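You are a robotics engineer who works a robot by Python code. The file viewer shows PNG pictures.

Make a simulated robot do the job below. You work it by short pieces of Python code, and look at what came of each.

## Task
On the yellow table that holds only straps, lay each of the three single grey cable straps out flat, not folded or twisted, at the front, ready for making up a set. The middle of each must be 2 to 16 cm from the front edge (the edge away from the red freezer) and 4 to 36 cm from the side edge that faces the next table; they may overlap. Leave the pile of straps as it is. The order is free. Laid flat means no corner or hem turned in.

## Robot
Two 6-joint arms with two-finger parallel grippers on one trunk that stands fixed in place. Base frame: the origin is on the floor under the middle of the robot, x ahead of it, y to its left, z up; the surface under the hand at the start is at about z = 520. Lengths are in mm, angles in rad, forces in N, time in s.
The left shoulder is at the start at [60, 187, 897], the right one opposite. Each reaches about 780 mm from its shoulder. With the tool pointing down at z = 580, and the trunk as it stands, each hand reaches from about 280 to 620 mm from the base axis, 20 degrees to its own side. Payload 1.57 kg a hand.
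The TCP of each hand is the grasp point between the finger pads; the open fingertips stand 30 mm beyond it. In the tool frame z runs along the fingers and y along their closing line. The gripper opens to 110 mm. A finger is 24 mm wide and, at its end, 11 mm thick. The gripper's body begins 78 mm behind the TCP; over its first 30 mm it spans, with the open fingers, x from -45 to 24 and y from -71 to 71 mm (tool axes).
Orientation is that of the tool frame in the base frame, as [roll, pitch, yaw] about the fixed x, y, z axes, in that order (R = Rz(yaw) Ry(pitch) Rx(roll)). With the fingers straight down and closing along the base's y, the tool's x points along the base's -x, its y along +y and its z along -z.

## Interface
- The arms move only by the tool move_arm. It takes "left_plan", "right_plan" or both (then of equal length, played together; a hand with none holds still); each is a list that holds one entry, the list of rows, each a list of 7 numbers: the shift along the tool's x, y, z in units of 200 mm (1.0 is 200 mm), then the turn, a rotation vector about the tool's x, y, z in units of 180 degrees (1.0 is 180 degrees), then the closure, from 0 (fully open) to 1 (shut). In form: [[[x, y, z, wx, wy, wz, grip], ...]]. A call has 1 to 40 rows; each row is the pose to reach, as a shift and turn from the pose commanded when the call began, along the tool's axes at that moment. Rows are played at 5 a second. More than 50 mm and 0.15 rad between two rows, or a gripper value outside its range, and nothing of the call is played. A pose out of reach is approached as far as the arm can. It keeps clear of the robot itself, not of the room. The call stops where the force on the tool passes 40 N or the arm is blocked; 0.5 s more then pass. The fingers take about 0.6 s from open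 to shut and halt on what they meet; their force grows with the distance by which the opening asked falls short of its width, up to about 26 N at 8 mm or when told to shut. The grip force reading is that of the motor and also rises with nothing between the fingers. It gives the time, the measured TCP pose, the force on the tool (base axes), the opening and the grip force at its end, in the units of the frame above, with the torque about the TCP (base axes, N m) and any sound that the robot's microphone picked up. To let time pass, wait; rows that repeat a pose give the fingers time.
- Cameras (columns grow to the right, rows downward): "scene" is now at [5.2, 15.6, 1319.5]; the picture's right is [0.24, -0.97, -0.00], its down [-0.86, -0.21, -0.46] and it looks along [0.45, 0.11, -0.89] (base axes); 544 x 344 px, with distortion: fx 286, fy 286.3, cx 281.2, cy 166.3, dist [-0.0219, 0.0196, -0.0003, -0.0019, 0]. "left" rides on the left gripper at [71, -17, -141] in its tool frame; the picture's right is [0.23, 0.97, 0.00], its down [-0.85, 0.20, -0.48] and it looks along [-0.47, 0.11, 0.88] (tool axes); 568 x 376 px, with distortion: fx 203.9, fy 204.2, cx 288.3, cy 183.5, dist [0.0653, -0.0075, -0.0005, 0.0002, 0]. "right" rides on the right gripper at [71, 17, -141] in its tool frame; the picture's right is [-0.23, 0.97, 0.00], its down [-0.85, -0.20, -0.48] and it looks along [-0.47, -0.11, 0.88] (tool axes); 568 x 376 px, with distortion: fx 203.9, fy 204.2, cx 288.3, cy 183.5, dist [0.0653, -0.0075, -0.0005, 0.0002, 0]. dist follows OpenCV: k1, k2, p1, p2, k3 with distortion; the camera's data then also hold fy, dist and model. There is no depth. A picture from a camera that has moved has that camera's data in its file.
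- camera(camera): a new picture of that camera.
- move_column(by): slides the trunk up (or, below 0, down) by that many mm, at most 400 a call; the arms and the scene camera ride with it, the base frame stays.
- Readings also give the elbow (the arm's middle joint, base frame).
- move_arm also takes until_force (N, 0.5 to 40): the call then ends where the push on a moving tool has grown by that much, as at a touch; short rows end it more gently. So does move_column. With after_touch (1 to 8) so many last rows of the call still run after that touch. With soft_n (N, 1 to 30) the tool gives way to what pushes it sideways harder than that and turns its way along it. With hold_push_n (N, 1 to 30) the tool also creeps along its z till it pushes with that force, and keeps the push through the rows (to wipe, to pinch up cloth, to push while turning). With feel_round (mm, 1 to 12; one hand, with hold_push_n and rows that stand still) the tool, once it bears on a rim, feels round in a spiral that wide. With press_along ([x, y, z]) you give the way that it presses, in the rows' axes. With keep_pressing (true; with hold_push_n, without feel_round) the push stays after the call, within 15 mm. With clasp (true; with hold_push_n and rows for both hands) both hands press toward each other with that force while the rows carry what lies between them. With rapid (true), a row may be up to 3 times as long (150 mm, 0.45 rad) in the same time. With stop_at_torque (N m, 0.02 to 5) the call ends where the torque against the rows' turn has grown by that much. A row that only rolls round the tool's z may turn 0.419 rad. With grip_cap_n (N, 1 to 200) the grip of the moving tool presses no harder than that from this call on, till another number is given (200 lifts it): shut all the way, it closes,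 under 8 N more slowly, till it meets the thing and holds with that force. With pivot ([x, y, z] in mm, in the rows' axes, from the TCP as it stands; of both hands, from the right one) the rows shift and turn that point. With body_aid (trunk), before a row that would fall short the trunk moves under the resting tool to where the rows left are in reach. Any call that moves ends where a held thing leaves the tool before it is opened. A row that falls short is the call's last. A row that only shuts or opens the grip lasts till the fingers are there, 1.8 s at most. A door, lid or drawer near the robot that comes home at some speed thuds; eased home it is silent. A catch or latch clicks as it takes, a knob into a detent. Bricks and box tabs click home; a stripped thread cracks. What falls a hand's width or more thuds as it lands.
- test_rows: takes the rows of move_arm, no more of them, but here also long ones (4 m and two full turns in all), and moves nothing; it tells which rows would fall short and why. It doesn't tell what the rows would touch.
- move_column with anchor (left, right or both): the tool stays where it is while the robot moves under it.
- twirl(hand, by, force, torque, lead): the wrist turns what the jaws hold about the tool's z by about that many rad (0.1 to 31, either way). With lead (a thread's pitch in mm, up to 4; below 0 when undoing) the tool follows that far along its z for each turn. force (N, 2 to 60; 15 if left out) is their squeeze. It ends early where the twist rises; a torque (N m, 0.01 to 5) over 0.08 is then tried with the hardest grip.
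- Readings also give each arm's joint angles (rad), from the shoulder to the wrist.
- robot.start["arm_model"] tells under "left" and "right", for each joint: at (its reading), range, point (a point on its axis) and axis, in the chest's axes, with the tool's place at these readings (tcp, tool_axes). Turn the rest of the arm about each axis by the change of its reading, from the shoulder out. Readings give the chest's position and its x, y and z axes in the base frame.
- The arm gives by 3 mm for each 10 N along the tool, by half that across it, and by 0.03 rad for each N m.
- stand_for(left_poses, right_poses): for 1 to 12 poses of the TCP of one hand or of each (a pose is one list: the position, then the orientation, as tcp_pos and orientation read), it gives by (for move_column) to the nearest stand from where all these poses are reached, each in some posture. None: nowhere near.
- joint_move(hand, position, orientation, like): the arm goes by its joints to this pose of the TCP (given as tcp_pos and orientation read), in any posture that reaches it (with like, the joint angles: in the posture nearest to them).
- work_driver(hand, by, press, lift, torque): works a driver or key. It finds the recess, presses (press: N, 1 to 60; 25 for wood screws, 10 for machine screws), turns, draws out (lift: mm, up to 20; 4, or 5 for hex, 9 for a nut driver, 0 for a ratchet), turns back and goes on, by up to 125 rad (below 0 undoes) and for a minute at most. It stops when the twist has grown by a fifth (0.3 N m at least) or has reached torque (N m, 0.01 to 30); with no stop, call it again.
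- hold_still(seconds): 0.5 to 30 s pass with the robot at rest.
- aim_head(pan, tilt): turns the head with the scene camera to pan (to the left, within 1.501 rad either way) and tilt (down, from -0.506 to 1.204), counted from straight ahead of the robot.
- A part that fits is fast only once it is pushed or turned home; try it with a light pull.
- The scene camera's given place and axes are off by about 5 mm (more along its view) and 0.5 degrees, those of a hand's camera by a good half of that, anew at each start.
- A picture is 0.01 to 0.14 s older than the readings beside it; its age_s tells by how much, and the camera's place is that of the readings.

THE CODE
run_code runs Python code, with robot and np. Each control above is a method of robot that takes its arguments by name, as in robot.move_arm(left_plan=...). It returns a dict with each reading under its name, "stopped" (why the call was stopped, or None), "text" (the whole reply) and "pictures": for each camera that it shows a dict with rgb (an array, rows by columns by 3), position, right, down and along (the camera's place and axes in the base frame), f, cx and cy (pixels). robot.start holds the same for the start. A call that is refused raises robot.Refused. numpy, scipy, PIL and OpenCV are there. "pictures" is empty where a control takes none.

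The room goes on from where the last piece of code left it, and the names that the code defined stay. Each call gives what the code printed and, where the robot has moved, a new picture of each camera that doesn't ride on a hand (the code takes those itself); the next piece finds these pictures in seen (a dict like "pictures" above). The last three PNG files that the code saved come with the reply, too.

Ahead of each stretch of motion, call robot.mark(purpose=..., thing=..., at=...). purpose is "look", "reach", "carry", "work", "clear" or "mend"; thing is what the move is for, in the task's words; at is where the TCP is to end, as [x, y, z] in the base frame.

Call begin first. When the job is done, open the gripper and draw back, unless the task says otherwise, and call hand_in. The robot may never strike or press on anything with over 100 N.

Request:
begin()

```text
The code runs in /workdir/runs/start0.
time_s: 0.0
left_tcp_pos: [384.2, 215.6, 847.6]
left_orientation: [3.141, -0.002, -3.141]
left_wrist_force: [-0.6, 1.0, 0.1]
left_moment: [0.02, 0.03, 0.01]
left_opening: 110.0
left_grip_force: 0.0
left_joint angles: [0.086, 0.18, 0.0, 1.85, 0.0, 1.112, -0.086]
left_elbow: [145.3, 193.2, 1172.9]
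right_tcp_pos: [502.8, -241.7, 834.5]
right_orientation: [3.139, -0.003, 3.14]
right_wrist_force: [0.4, 0.0, 0.4]
right_moment: [0.01, -0.03, 0.02]
right_opening: 110.0
right_grip_force: 0.1
right_joint angles: [0.122, 0.62, 0.0, 1.208, 0.0, 1.312, -0.122]
right_elbow: [252.9, -208.8, 1113.0]
trunk travel left (down, up): [-425.0, 565.0]
chest position: [1.3, 0.5, 898.6]
chest axes: [[1.0, 0.0002, -0.0013], [-0.0002, 1.0, 0.0001], [0.0013, -0.0001, 1.0]]
head pan, tilt: [0.243, 1.091]
at 0 s; pictures: scene
```

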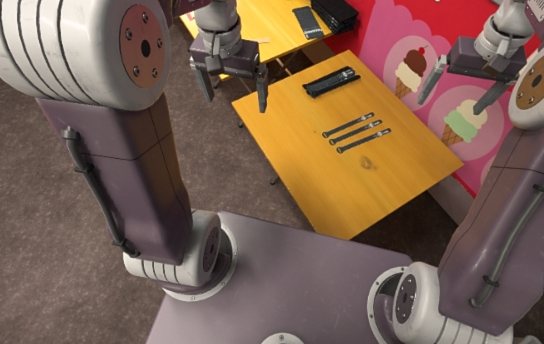

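```python
import numpy as np, cv2
from PIL import Image
print(robot.start.keys())
print(robot.start['arm_model'])
pics={}
for c in ['scene','left','right']:
    r=robot.camera(camera=c)
    p=r['pictures'][c]; pics[c]=p
    print(c,{k:v for k,v in p.items() if k!='rgb'})
    im=Image.fromarray(p['rgb']); im.resize((im.width*3,im.height*3),Image.LANCZOS).save(f'{c}0.png')
```

```text
dict_keys(['stopped', 'text', 'time_s', 'left_tcp_pos', 'left_orientation', 'left_wrist_force', 'left_moment', 'left_opening', 'left_grip_force', 'left_joint angles', 'left_elbow', 'right_tcp_pos', 'right_orientation', 'right_wrist_force', 'right_moment', 'right_opening', 'right_grip_force', 'right_joint angles', 'right_elbow', 'trunk travel left (down, up)', 'chest position', 'chest axes', 'head pan, tilt', 'pictures', 'arm_model'])
{'left': {'at': [0.0857, 0.18029, 0.0, 1.8497, -0.00017, 1.11125, -0.08535], 'range': [[-2.25147, 2.25147], [-0.31416, 2.70526], [0.0, 0.0], [0.03491, 2.56563], [-2.86234, 2.86234], [-0.95993, 2.00713], [-3.00197, 3.00197]], 'point': [[58.9, 187.4, -99.6], [58.8, 187.4, 0.4], [74.0, 188.8, 84.7], [142.2, 194.7, 275.6], [228.8, 202.1, 270.0], [381.5, 215.2, 194.4], [381.6, 215.2, 124.4]], 'axis': [[-0.0013, 0.0001, 1.0], [-0.0855, 0.9963, -0.0002], [0.0, 0.0, 0.0], [-0.0855, 0.9963, -0.0002], [-0.8937, -0.0766, 0.4421], [-0.0855, 0.9963, -0.0001], [-0.0016, 0.0, 1.0]], 'slides': [False, False, False, False, False, False, False], 'tcp': [381.9, 215.2, -48.6], 'tool_axes': [[-1.0, -0.0002, -0.0016], [-0.0002, 1.0, 0.0], [0.0016, 0.0, -1.0]]}, 'right': {'at': [0.1227, 0.62012, 0.0, 1.20829, 0.0, 1.31284, -0.12287], 'range': [[-2.25147, 2.25147], [-0.31416, 2.70526], [0.0, 0.0], [0.03491, 2.56563], [-2.86234, 2.86234], [-0.95993, 2.00713], [-3.00197, 3.00197]], 'point':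 [[58.9, -187.3, -99.6], [58.8, -187.3, 0.4], [108.1, -193.4, 70.2], [250.3, -210.9, 213.8], [335.9, -221.5, 225.7], [500.0, -241.7, 182.3], [500.1, -241.7, 112.3]], 'axis': [[0.0013, -0.0001, -1.0], [0.1223, 0.9925, 0.0001], [0.0, 0.0, 0.0], [0.1223, 0.9925, 0.0001], [0.9601, -0.1183, -0.2535], [0.1223, 0.9925, 0.0001], [0.0017, -0.0001, -1.0]], 'slides': [False, False, False, False, False, False, False], 'tcp': [500.4, -241.7, -60.7], 'tool_axes': [[-1.0, -0.0002, -0.0017], [-0.0001, 1.0, -0.0001], [0.0017, -0.0001, -1.0]]}}
scene {'position': array([   5.2,   15.6, 1319.5]), 'right': array([ 2.401e-01, -9.707e-01, -4.000e-04]), 'down': array([-0.862 , -0.213 , -0.4599]), 'along': array([ 0.4464,  0.1108, -0.8879]), 'f': 286.0, 'cx': 281.2, 'cy': 166.3, 'fy': 286.3, 'dist': array([-0.0219,  0.0196, -0.0003, -0.0019,  0.    ]), 'model': 'radial', 'age_s': 0.051}
left {'position': array([313. , 199.5, 988.9]), 'right': array([-0.2283,  0.9736,  0.0022]), 'down': array([0.856 , 0.1997, 0.4767]), 'along': array([ 0.4637,  0.1108, -0.8791]), 'f': 203.9, 'cx': 288.3, 'cy': 183.5, 'fy': 204.2, 'dist': array([ 0.0653, -0.0075, -0.0005,  0.0002,  0.    ]), 'model': 'radial', 'age_s': 0.031}
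right {'position': array([ 432.1, -223.9,  976.7]), 'right': array([2.278e-01, 9.737e-01, 6.000e-04]), 'down': array([ 0.8547, -0.2002,  0.4789]), 'along': array([ 0.4665, -0.1085, -0.8778]), 'f': 203.9, 'cx': 288.3, 'cy': 183.5, 'fy': 204.2, 'dist': array([ 0.0653, -0.0075, -0.0005,  0.0002,  0.    ]), 'model': 'radial', 'age_s': 0.052}
at 0 s; pictures: scene0.png, left0.png, right0.png
```

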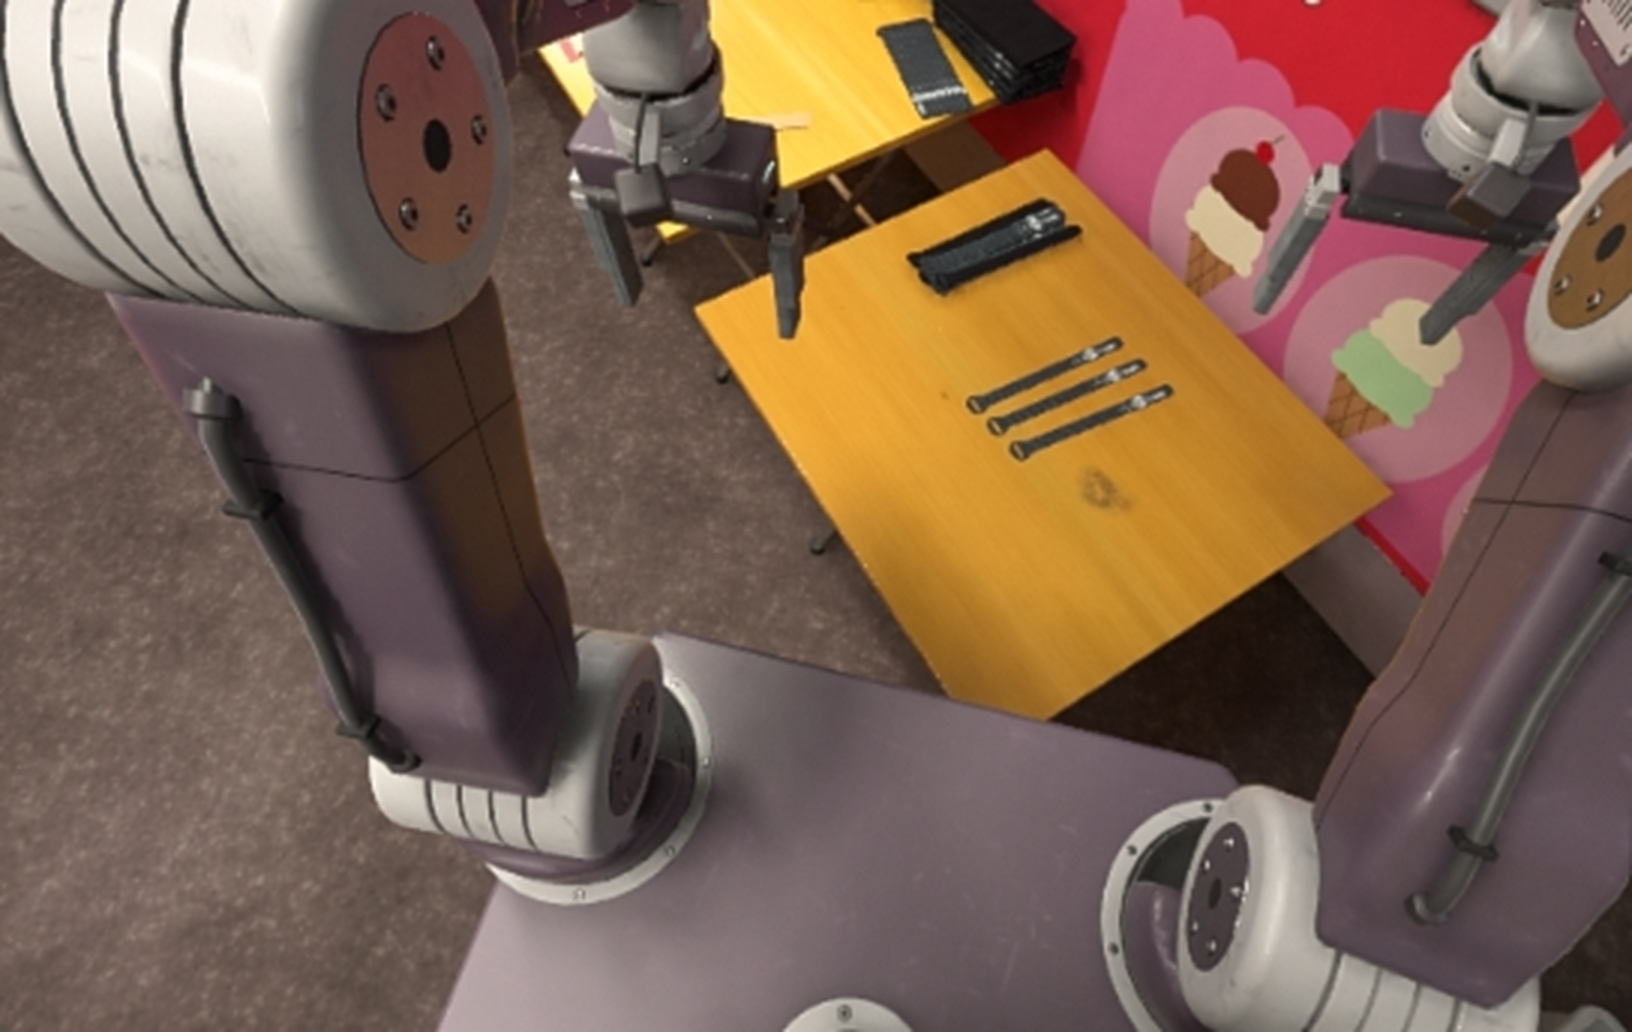

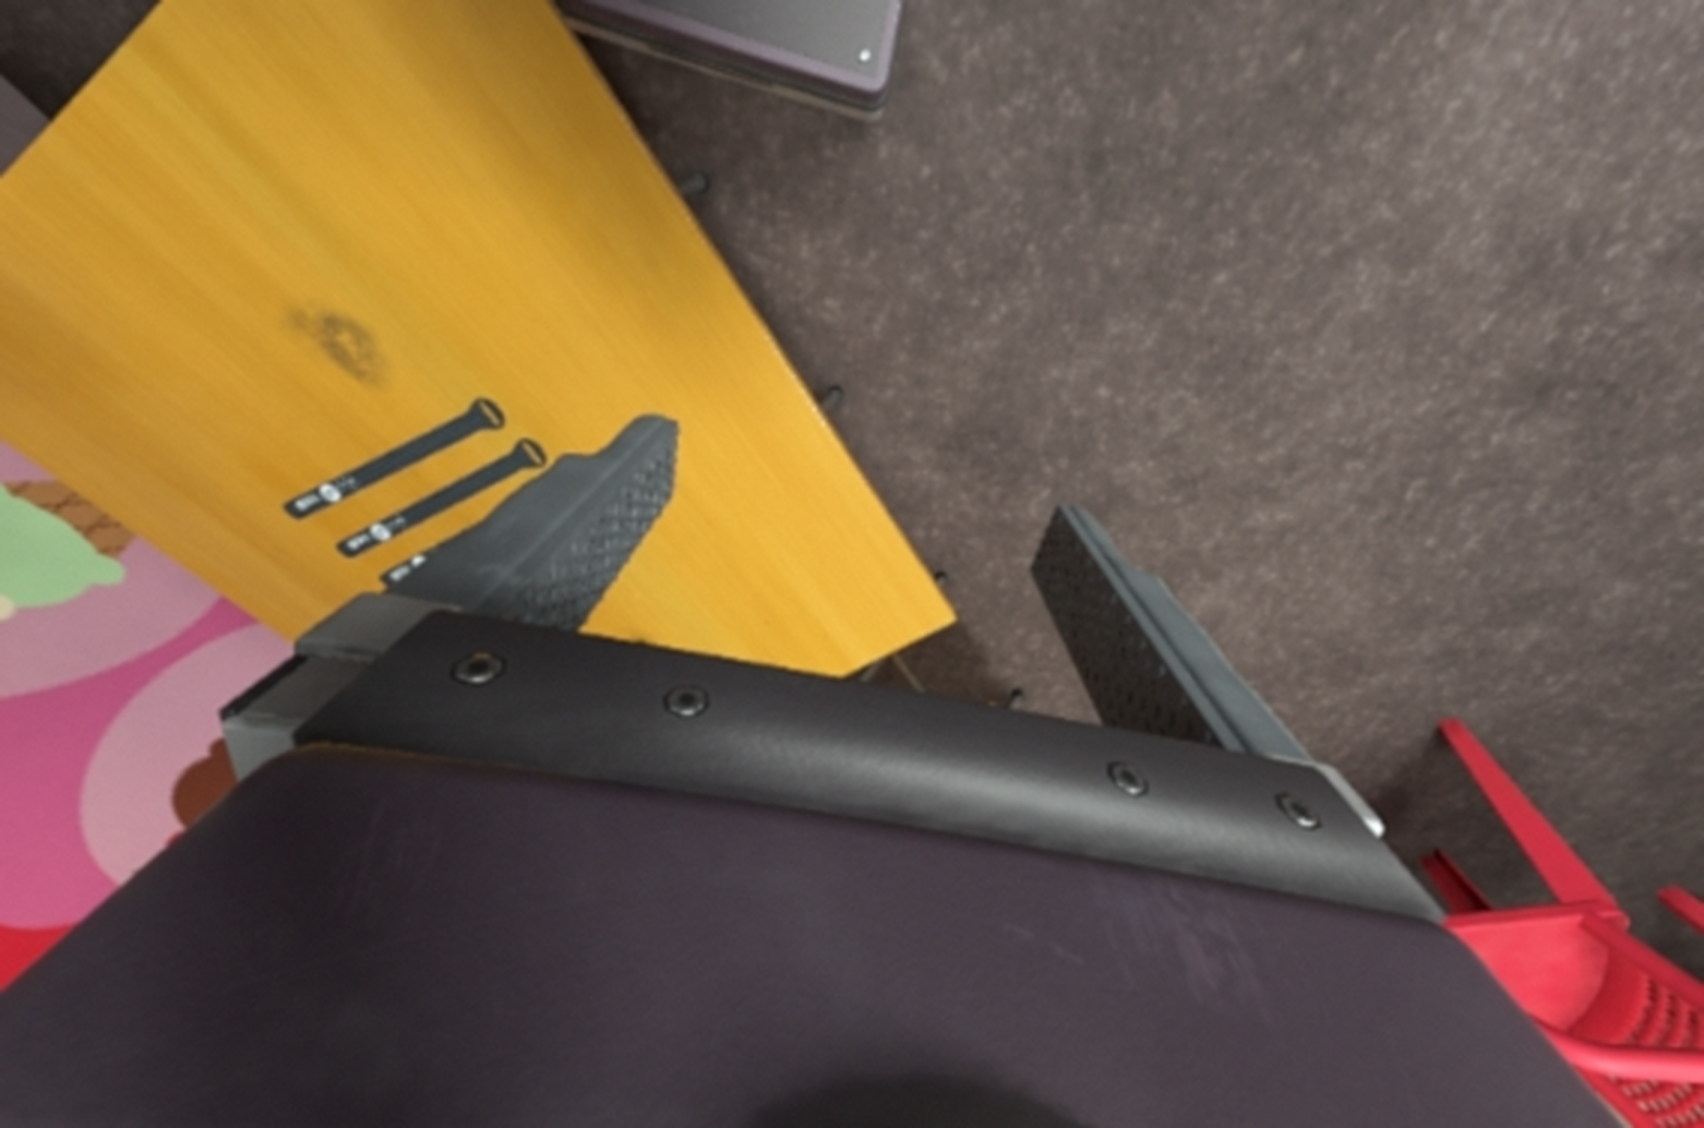

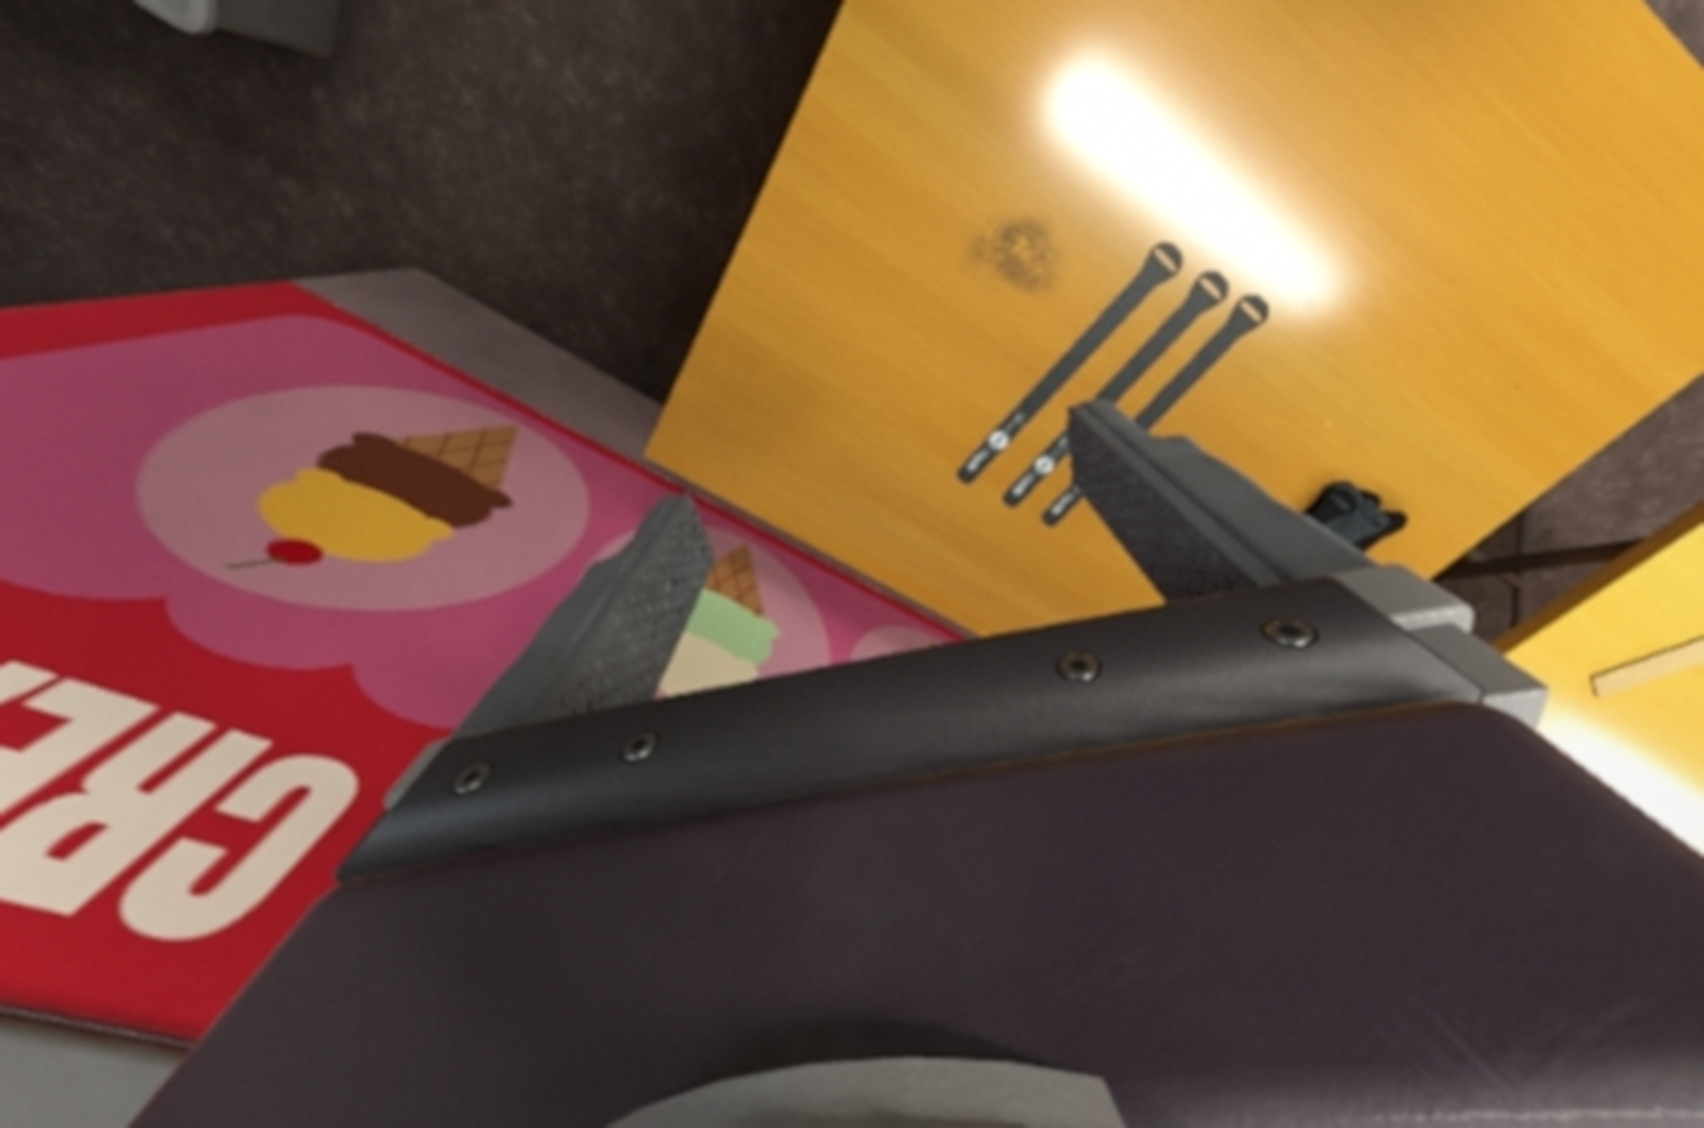

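```python
def ray(p,u,v):
    K=np.array([[p['f'],0,p['cx']],[0,p.get('fy',p['f']),p['cy']],[0,0,1.]])
    n=cv2.undistortPoints(np.array([[[u,v]]],float),K,np.array(p['dist'],float))[0,0]
    d=n[0]*np.array(p['right'])+n[1]*np.array(p['down'])+np.array(p['along'])
    return np.array(p['position'],float),d/np.linalg.norm(d)
def onz(p,u,v,z):
    o,d=ray(p,u,v); return o+d*(z-o[2])/d[2]
def proj(p,P):
    P=np.atleast_2d(P)-p['position']
    X=np.stack([P@p['right'],P@p['down'],P@p['along']],1)
    K=np.array([[p['f'],0,p['cx']],[0,p.get('fy',p['f']),p['cy']],[0,0,1.]])
    return cv2.projectPoints(X.astype(float),np.zeros(3),np.zeros(3),K,np.array(p['dist'],float))[0][:,0]
def tri(rs):
    A=np.zeros((3,3));b=np.zeros(3)
    for o,d in rs:
        M=np.eye(3)-np.outer(d,d);A+=M;b+=M@o
    P=np.linalg.solve(A,b)
    return P,[float(np.round(np.linalg.norm(np.cross(P-o,d)),1)) for o,d in rs]
def s3(x): return (x+0.5)/3-0.5
def R3(c,u,v): return ray(pics[c],s3(u),s3(v))
np.set_printoptions(precision=1,suppress=True)
F={'head1':{'scene':(1019,451),'left':(488,413),'right':(1166,261)},
'head2':{'scene':(996,426),'left':(532,453),'right':(1212,289)},
'head3':{'scene':(976,405),'right':(1253,311)},
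'logo1':{'scene':(1139,402),'left':(330,493),'right':(998,440)},
'logo2':{'scene':(1114,375),'left':(379,532),'right':(1044,465)},
'tail1':{'scene':(1171,389),'left':(287,511),'right':(963,479)},
'tail3':{'scene':(1121,342),'left':(382,582),'right':(1048,522)},
'cFN':{'scene':(695,308),'left':(957,622)},
'cBR':{'scene':(1393,493),'right':(645,457)},
}
for k,v in F.items():
    print(k,tri([R3(c,*uv) for c,uv in v.items()]), [onz(pics[c],s3(uv[0]),s3(uv[1]),520) for c,uv in v.items()])
print(onz(pics['scene'],s3(1047),s3(148),520))
```

```text
head1 (array([504.8, -46.1, 530.7]), [6.9, 3.5, 4.0]) [array([510.3, -53.8, 520. ]), array([509.4, -47.8, 520. ]), array([507.4, -37.4, 520. ])]
head2 (array([529.5, -16.9, 530.8]), [7.0, 4.1, 3.6]) [array([535.9, -24.4, 520. ]), array([534.4, -17.4, 520. ]), array([532.3,  -7.7, 520. ])]
head3 (array([544.3,   3.8, 544.3]), [3.2, 3.2]) [array([557.8,   1.7, 520. ]), array([553.4,  19.3, 520. ])]
logo1 (array([ 599.3, -165.1,  529.7]), [7.8, 3.6, 4.6]) [array([ 605.9, -175.2,  520. ]), array([ 605.9, -168.6,  520. ]), array([ 602.9, -159.1,  520. ])]
logo2 (array([ 626.2, -133.8,  532.1]), [8.0, 4.1, 4.4]) [array([ 636.1, -144.3,  520. ]), array([ 634.1, -137.6,  520. ]), array([ 631.5, -126.7,  520. ])]
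tail1 (array([ 622.4, -196.5,  532.6]), [8.8, 3.8, 5.6]) [array([ 632.5, -209.1,  520. ]), array([ 630.2, -202.5,  520. ]), array([ 628.5, -190. ,  520. ])]
tail3 (array([ 673.6, -136.1,  534.2]), [8.7, 4.3, 5.0]) [array([ 685.2, -147.7,  520. ]), array([ 684.5, -141.4,  520. ]), array([ 682.1, -127.9,  520. ])]
cFN (array([638.6, 367.1, 484.2]), [3.6, 3.6]) [array([613.5, 349.3, 520. ]), array([613.5, 357.9, 520. ])]
cBR (array([ 550.6, -434.9,  527.1]), [9.1, 9.1]) [array([ 554.9, -448.8,  520. ]), array([ 554.3, -428.5,  520. ])]
[987.1 -21.  520. ]
at 0 s; pictures: none, as the robot has not moved
```

```python
from scipy.spatial.transform import Rotation as Rot, Slerp
def ortho(p,z,O,ex,ey,xr,yr,sc):
    xs=np.arange(xr[0],xr[1],1/sc);ys=np.arange(yr[0],yr[1],1/sc)
    X,Y=np.meshgrid(xs,ys)
    P=np.stack([O[0]+X*ex[0]+Y*ey[0],O[1]+X*ex[1]+Y*ey[1],np.full_like(X,z)],-1).reshape(-1,3)-p['position']
    c=np.stack([P@p['right'],P@p['down'],P@p['along']],1)
    x=c[:,0]/c[:,2];y=c[:,1]/c[:,2];r2=x*x+y*y
    k1,k2,p1,p2,k3=p['dist'];f=1+k1*r2+k2*r2*r2
    u=p['f']*(x*f+2*p1*x*y+p2*(r2+2*x*x))+p['cx'];v=p['fy']*(y*f+p1*(r2+2*y*y)+2*p2*x*y)+p['cy']
    bad=(c[:,2]<=0)|(r2>4);u[bad]=-9;v[bad]=-9
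    return cv2.remap(p['rgb'],u.reshape(X.shape).astype('f4'),v.reshape(X.shape).astype('f4'),cv2.INTER_CUBIC)
# edges
def edgefit(p,a,b,z,n=40,w=5):
    im=p['rgb'].astype('f4'); g=im[...,1]-im[...,2]
    a=np.array(a,float);b=np.array(b,float);t=(b-a)/np.linalg.norm(b-a);nn=np.array([-t[1],t[0]])
    out=[]
    for s in np.linspace(0,1,n):
        q=a+(b-a)*s; o=np.arange(-w,w+.01,0.25)
        pts=q+o[:,None]*nn
        val=cv2.remap(g,pts[:,0].astype('f4')[None],pts[:,1].astype('f4')[None],cv2.INTER_LINEAR)[0]
        m=(val[:4].mean()+val[-4:].mean())/2
        i=np.where(np.diff(np.sign(val-m))!=0)[0]
        if len(i)==0: continue
        i=i[0]; oo=o[i]+0.25*(m-val[i])/(val[i+1]-val[i])
        out.append(onz(p,*(q+oo*nn),z)[:2])
    out=np.array(out);c=out.mean(0);U,S,V=np.linalg.svd(out-c)
    d=V[0]*np.sign(V[0][0])
    return c,d,np.std((out-c)@V[1])
E={}
for nm,c,a,b in [('front','scene',(705,325),(935,675)),('side','scene',(815,255),(1035,154)),('back','scene',(1060,160),(1380,480)),('far','scene',(1350,523),(1060,710)),
                 ('front','left',(565,10),(948,608)),('side','left',(945,628),(860,670)),('far','left',(150,12),(8,168)),('side','right',(1695,380),(1445,570)),('far','right',(838,10),(660,425))]:
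    e=edgefit(pics[c],s3(np.array(a)),s3(np.array(b)),520);E[nm,c]=e
    print(nm,c,e[0],round(np.degrees(np.arctan2(e[1][1],e[1][0])),2),round(e[2],2))
O=np.array([613.,353]);a=np.radians(-45.5);ed=np.array([np.cos(a),np.sin(a)]);es=np.array([ed[1],-ed[0]])
def tb(P): P=np.array(P)[...,:2]-O; return np.stack([P@es,P@ed],-1)
def bs(s,d): return O+s*es+d*ed
for k,e in E.items(): print(k,tb(e[0]))
ims=[ortho(pics[c],520,O,es,-ed,(-40,640),(-570,40),1) for c in pics]
Image.fromarray(np.hstack(ims)).save('o.png')
def Rtool(yaw): # yaw: turn about the vertical from the start posture
    return Rot.from_euler('z',yaw).as_matrix()@np.diag([-1.,1,-1])
def pose(r,h='left'): return np.array(r[h+'_tcp_pos'],float),Rot.from_euler('xyz',r[h+'_orientation']).as_matrix()
def row(p0,R0,p,R,g):
    return [*(R0.T@(np.array(p)-p0)/200),*(Rot.from_matrix(R0.T@R).as_rotvec()/np.pi),g]
p0,R0=pose(robot.start)
Rg=Rtool(np.radians(-50))
rows=[row(p0,R0,p,Rg,0.8) for p in [(565,0,620),(565,0,548),(510,200,548),(520,-60,548),(425,125,548)]]
print(robot.test_rows(left_plan=[[list(map(float,r)) for r in rows]])['text'])
```

```text
front scene [406.3 147.4] 44.88 0.32
side scene [849.4 117.2] -44.92 0.41
back scene [ 753.5 -251.6] 44.66 0.8
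far scene [ 369.5 -263.3] -45.21 0.24
front left [403.5 150.8] 45.1 0.26
side left [653.3 314.9] -45.08 0.29
far left [ 369.8 -254.7] -44.88 0.07
side right [732.1 245. ] -44.51 0.28
far right [ 424.4 -303.3] -44.74 0.13
('front', 'scene') [291.6   1.8]
('side', 'scene') [ -3.3 333.9]
('back', 'scene') [323.5 529.7]
('far', 'scene') [605.6 268.9]
('front', 'left') [291.2  -2.6]
('side', 'left') [-2.  55.4]
('far', 'left') [599.4 263. ]
('side', 'right') [ -9.2 160.5]
('far', 'right') [594.6 335.9]
left hand would fall short: row 2 (row 2: the arm is stretched; short by 31.0 mm and 0.0 rad; another posture of the arm reaches the last pose; with body_aid the robot looks for a place from which the rows are in reach)
at 0 s; pictures: scene
```

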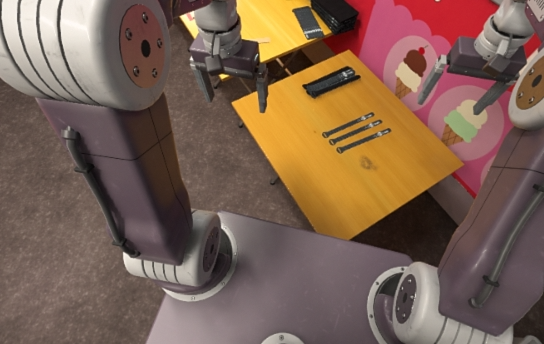

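View /workdir/runs/start0/o.png

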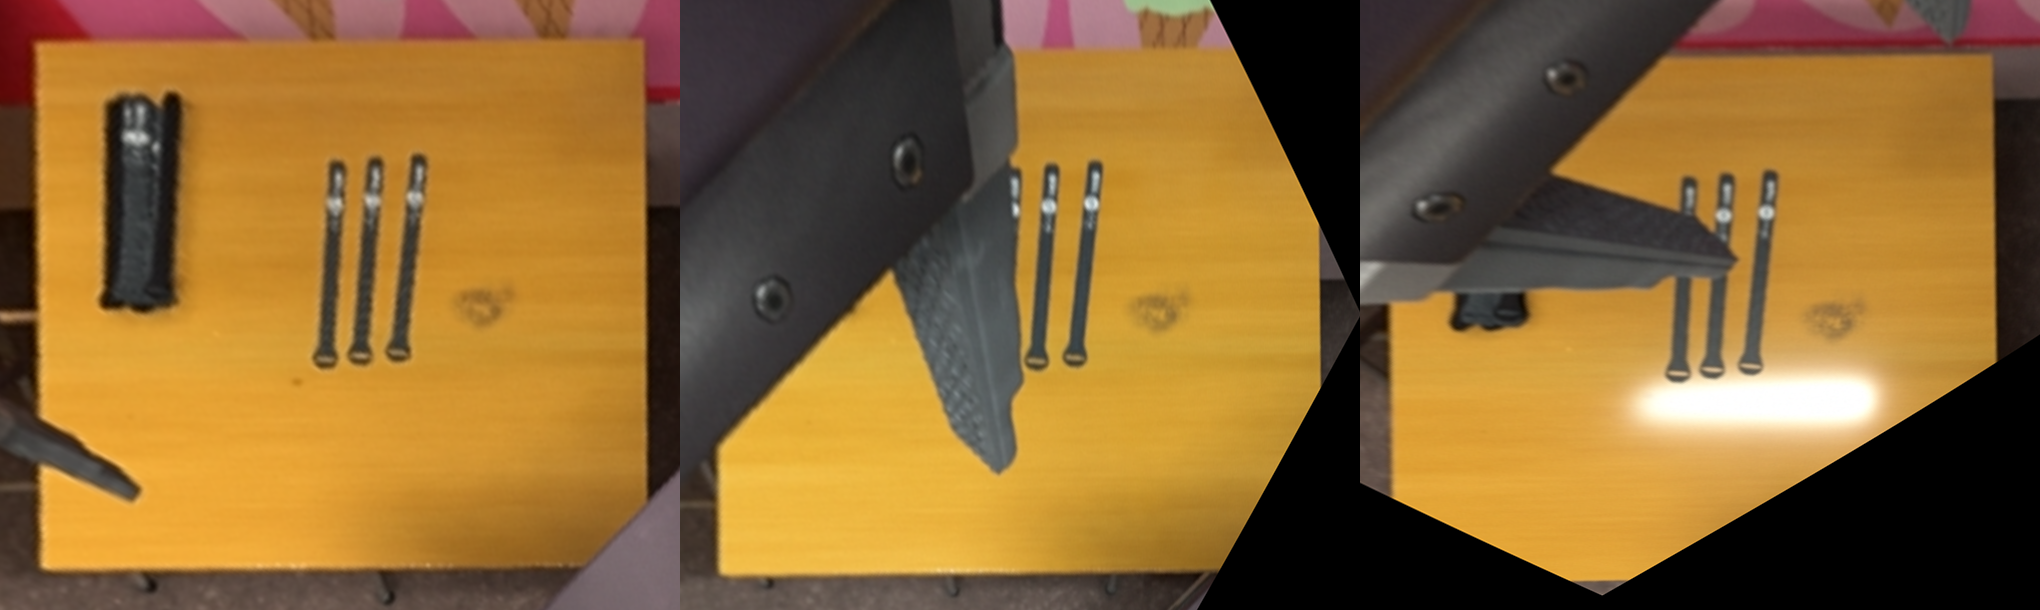

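```python
def Rt(yaw_deg,tilt_deg):
    # fingers lean toward the strap's tail by tilt
    return Rot.from_euler('z',np.radians(yaw_deg)).as_matrix()@Rot.from_euler('y',-np.radians(tilt_deg)).as_matrix()@np.diag([-1.,1,-1])
def tcp_of(tip,R): return np.array(tip,float)-30*R[:,2]
def ease(n): t=np.arange(1,n+1)/n; return t*t*(3-2*t)
def plan(p0,R0,poses): return [[[float(x) for x in row(p0,R0,p,R,g)] for p,R,g in poses]]
def line(p0,R0,p1,R1,g0,g1,n):
    sl=Slerp([0,1],Rot.from_matrix([R0,R1]))
    return [(p0+(p1-p0)*s,sl(min(s,1)).as_matrix(),g0+(g1-g0)*min(s,1)) for s in ease(n)]
def show(r):
    p,R=pose(r)
    print('t',r['time_s'],'stopped',r['stopped'],'tcp',p,'tip',p+30*R[:,2],'tb',tb(p+30*R[:,2]),'F',r['left_wrist_force'],'M',r['left_moment'],'open',r['left_opening'],r['left_grip_force'],'chest',r['chest position'])
def snap(c,name,k=3):
    p=robot.camera(camera=c)['pictures'][c]
    im=Image.fromarray(p['rgb']); im.resize((im.width*k,im.height*k),Image.LANCZOS).save(name); return p
RA=Rt(-49,10); print(RA[:,2]*100)
tipA=np.r_[bs(284,226),520]
pH=tcp_of(tipA+[0,0,50],RA)
P=line(p0,R0,pH,RA,0,1,14)
t=robot.test_rows(left_plan=plan(p0,R0,P+[(tcp_of(tipA-[0,0,5],RA),RA,1)]))['text'];print(t)
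if 'short' not in t:
    robot.mark(purpose='reach',thing='first single grey cable strap',at=[float(x) for x in tcp_of(tipA,RA)])
    r=robot.move_arm(left_plan=plan(p0,R0,P));show(r)
    L1=snap('left','l1.png')
    Image.fromarray(ortho(L1,520,O,es,-ed,(200,420),(-330,-130),5)).save('o1.png')
```

```text
[ 11.4 -13.1 -98.5]
every row is in reach
t 3.8 stopped None tcp [564.5  -3.  602.7] tip [568.   -6.9 573.2] tb [284.4 225.2] F [-0.7, 0.2, -0.6] M [-0.04, 0.0, 0.0] open 0.1 18.5 chest [2.5, -0.8, 897.2]
at 4 s; pictures: scene, l1.png, o1.png
```

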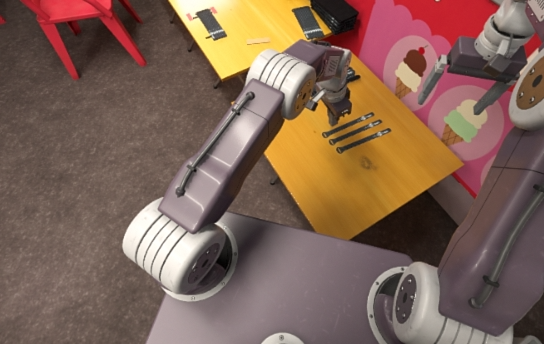

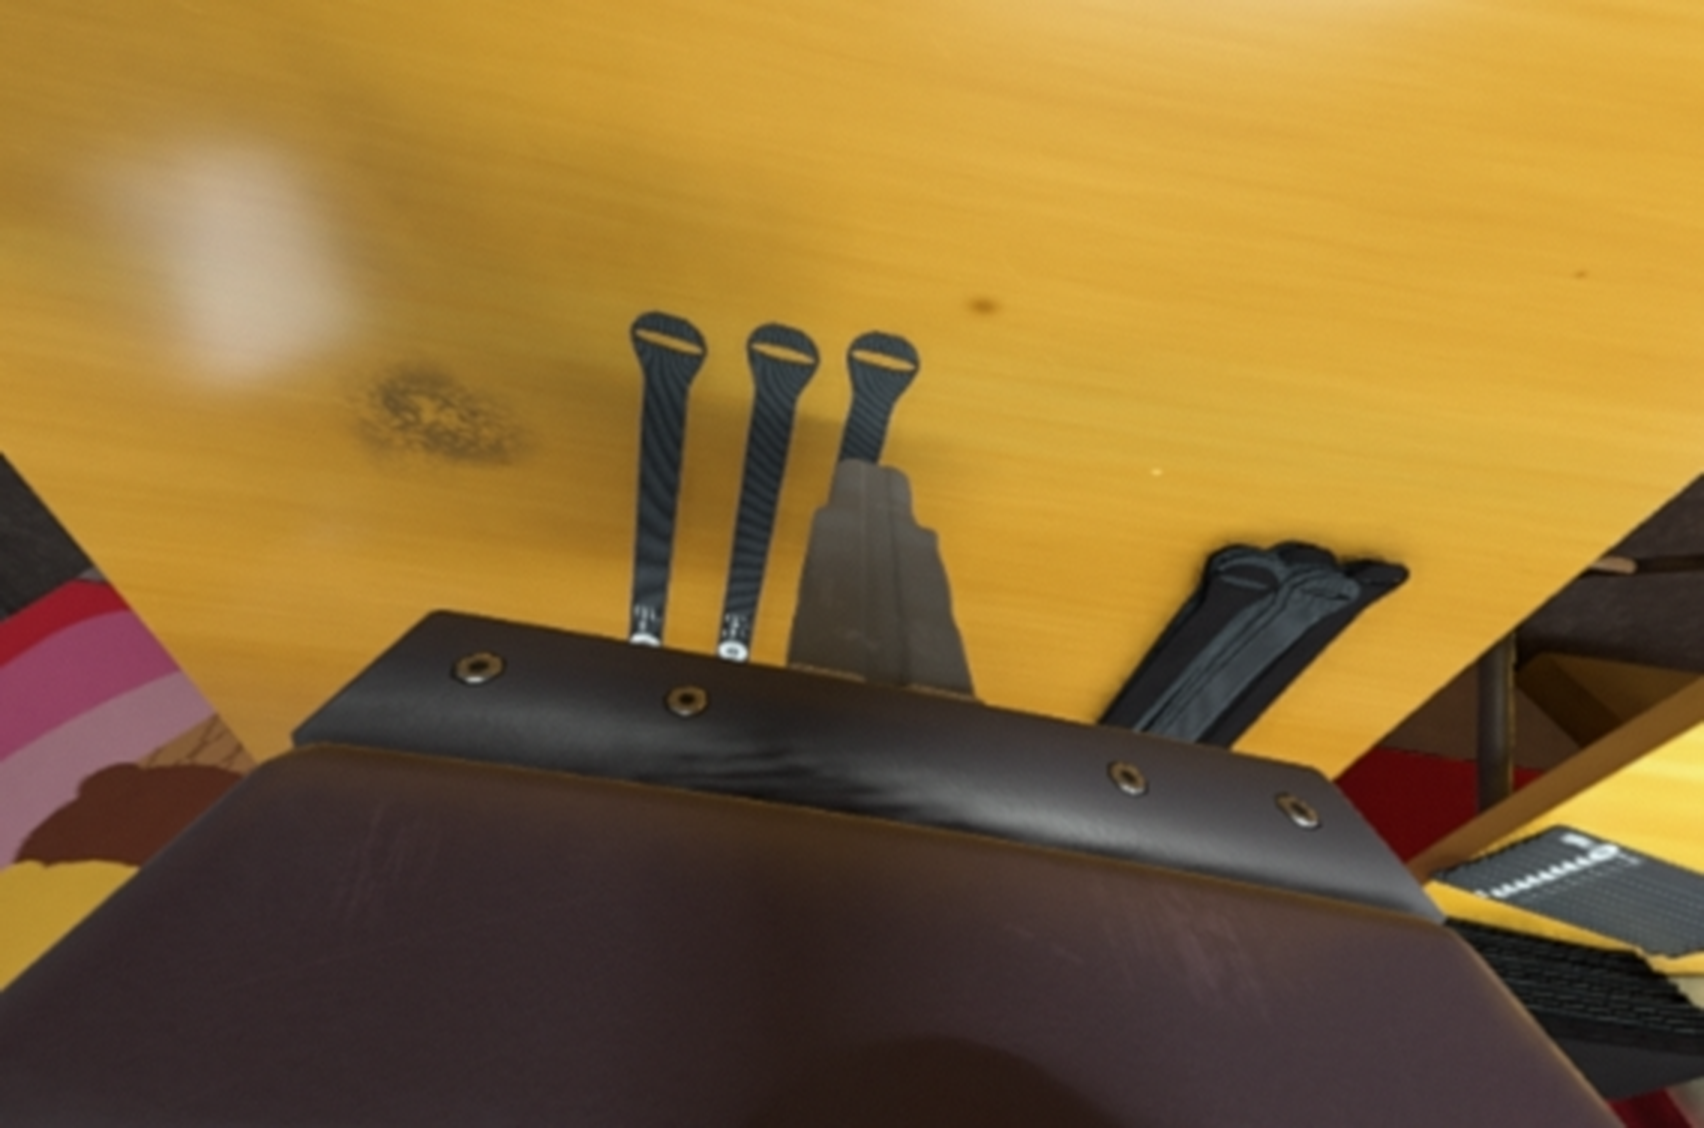

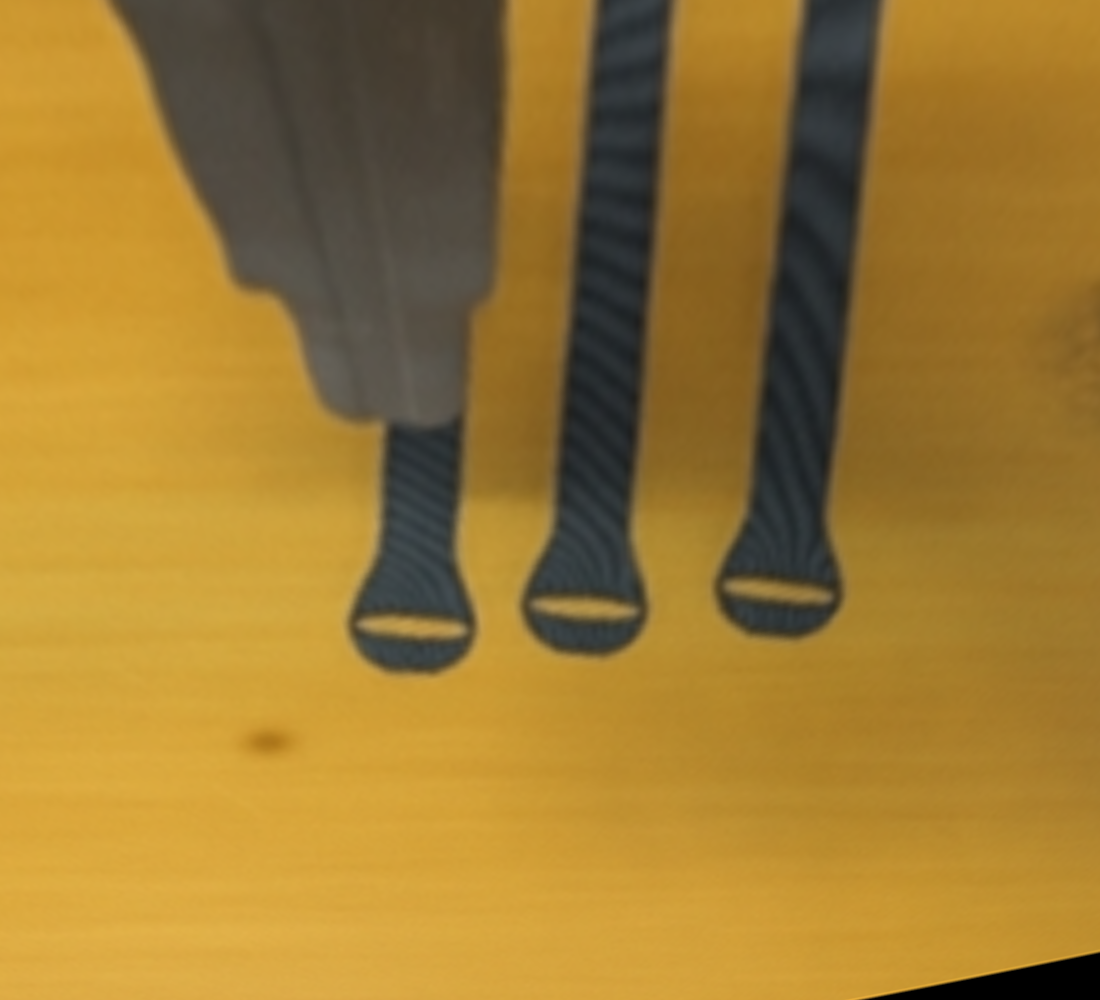

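```python
for a,b in [((488,413),(668,342)),((532,453),(783,353))]:
    print(tri([R3('left',*a),ray(L1,s3(b[0]),s3(b[1]))]))
p,R=pose(r)
print(pH,p,Rot.from_matrix(RA.T@R).as_rotvec()*1000)
pts=[p+R@np.array(v) for v in [(0,0,30),(6,0,30),(12,0,30),(6,11,30),(6,-11,30),(12,0,0),(12,0,-40),(12,0,-70)]]
uv=proj(L1,np.array(pts));print((uv+.5)*3-.5)
k=10;x0,y0=250,100
im=cv2.resize(L1['rgb'][y0:y0+135,x0:x0+90],None,fx=k,fy=k,interpolation=cv2.INTER_CUBIC)
im=(255*(im/255.)**0.6).astype('u1')
for u,v in uv: cv2.circle(im,(int((u-x0+.5)*k),int((v-y0+.5)*k)),4,(255,0,0),-1)
Image.fromarray(im).save('z.png')
```

```text
(array([507.4, -45.3, 524.7]), [0.0, 0.0])
(array([532.5, -16. , 523.9]), [0.4, 0.4])
[565.4  -3.3 599.5] [564.5  -3.  602.7] [-1.4 -1.5  1.4]
[[861.3 492.6]
 [865.9 474.3]
 [870.6 455.5]
 [901.8 482.2]
 [829.5 466.3]
 [871.7 496.8]
 [874.1 580.7]
 [877.1 686.4]]
at 4 s; pictures: z.png
```

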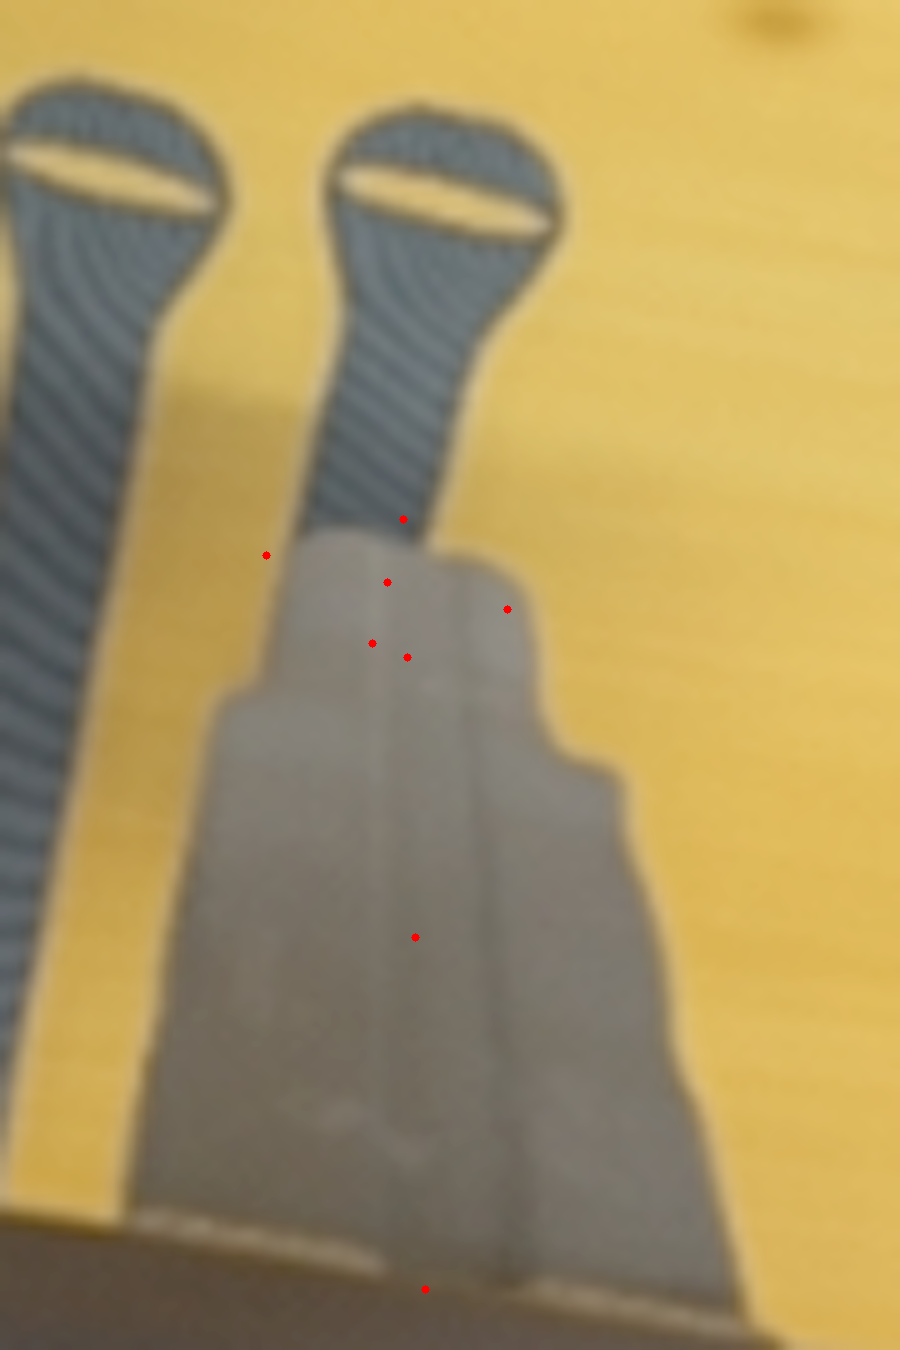

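```python
p,R=pose(r)
xy=bs(285.5,228)
P=line(p,R,tcp_of(np.r_[xy,533],RA),RA,1,1,4)
r=robot.move_arm(left_plan=plan(p,R,P));show(r)
p,R=pose(r)
P=[(p-[0,0,1.3*i],R,1) for i in range(1,16)]
r=robot.move_arm(left_plan=plan(p,R,P),until_force=2.0);show(r);print(r['text'])
L2=snap('left','l2.png')
```

```text
t 5.8 stopped None tcp [566.2  -7.7 560.6] tip [569.7 -11.6 531.1] tb [286.5 229.7] F [0.3, -0.6, -0.5] M [0.02, 0.02, 0.01] open 0.1 19.2 chest [2.5, -0.8, 897.2]
t 7.9 stopped stopped in row 8 (left hand): the force on the tool changed by as much as was asked; the commanded pose now lies on the row's line, as far along as the tool got tcp [565.6  -8.8 553. ] tip [569.1 -12.7 523.5] tb [287.7 230.1] F [0.0, 0.5, 0.3] M [-0.02, 0.03, -0.01] open 0.1 19.4 chest [2.4, -0.8, 897.2]
time_s: 7.9
left_tcp_pos: [565.6, -8.8, 553.0]
left_orientation: [3.14, 0.176, 2.285]
left_wrist_force: [0.0, 0.5, 0.3]
left_moment: [-0.02, 0.03, -0.01]
left_opening: 0.1
left_grip_force: 19.4
left_joint angles: [-0.328, 1.36, 0.0, 0.887, 0.127, 0.744, -0.613]
left_elbow: [332.6, 92.9, 925.8]
right_tcp_pos: [502.3, -242.6, 835.0]
right_orientation: [3.139, -0.003, 3.14]
right_wrist_force: [0.3, -1.1, -0.5]
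right_moment: [-0.02, 0.01, -0.02]
right_opening: 110.0
right_grip_force: 0.0
right_joint angles: [0.124, 0.618, 0.0, 1.21, 0.0, 1.314, -0.124]
right_elbow: [253.0, -210.6, 1110.5]
left joints allow a turn about the tool's z of: [2.269, -3.491]
trunk travel left (down, up): [-425.0, 565.0]
chest position: [2.4, -0.8, 897.2]
chest axes: [[1.0, 0.0, -0.002], [0.0, 1.0, 0.0007], [0.002, -0.0007, 1.0]]
head pan, tilt: [0.243, 1.091]
stopped in row 8 (left hand): the force on the tool changed by as much as was asked; the commanded pose now lies on the row's line, as far along as the tool got
at 8 s; pictures: scene, l2.png
```

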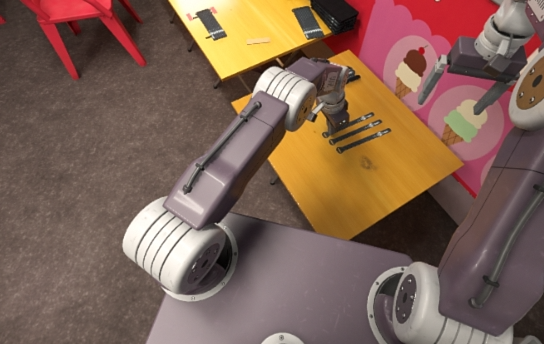

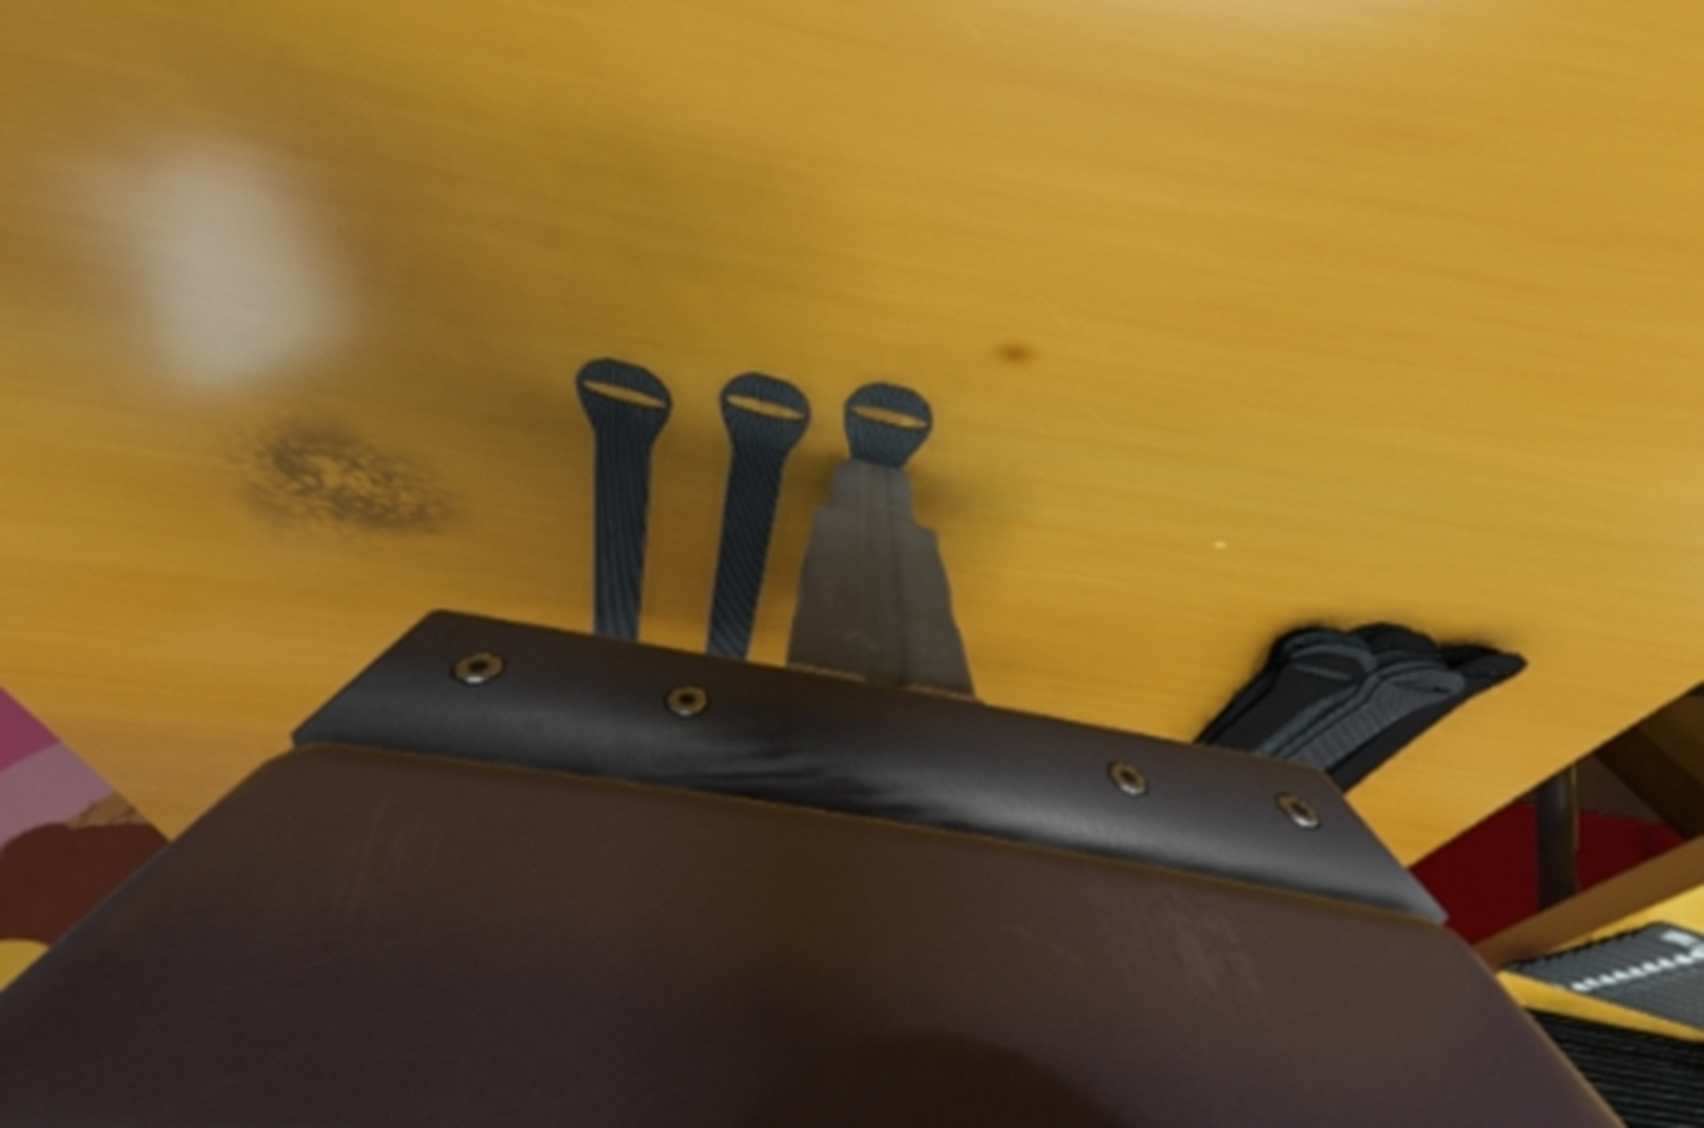

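```python
p,R=pose(r)
endA=tcp_of(np.r_[bs(228,55),523.5],RA)
robot.mark(purpose='carry',thing='first single grey cable strap',at=[float(x) for x in endA])
u=(endA-p);u[2]=0;u/=np.linalg.norm(u)
P=[(p+u*s,R,1) for s in [0,0,0,1,4,9,15,21,27,32,35]]
dn=[float(x) for x in R.T@np.array([0,0,-1.])]
r=robot.move_arm(left_plan=plan(p,R,P),hold_push_n=3,press_along=dn);show(r);print(r['text'].splitlines()[-2:])
L3=snap('left','l3.png')
```

```text
t 10.5 stopped None tcp [551.7  24.2 552.3] tip [555.2  20.3 522.8] tb [274.4 196.8] F [0.4, -1.5, 2.7] M [-0.02, 0.02, -0.01] open 0.1 18.3 chest [2.1, -0.8, 897.2]
['chest axes: [[1.0, 0.0, -0.0017], [0.0, 1.0, 0.0007], [0.0017, -0.0007, 1.0]]', 'head pan, tilt: [0.243, 1.091]']
at 11 s; pictures: scene, l3.png
```

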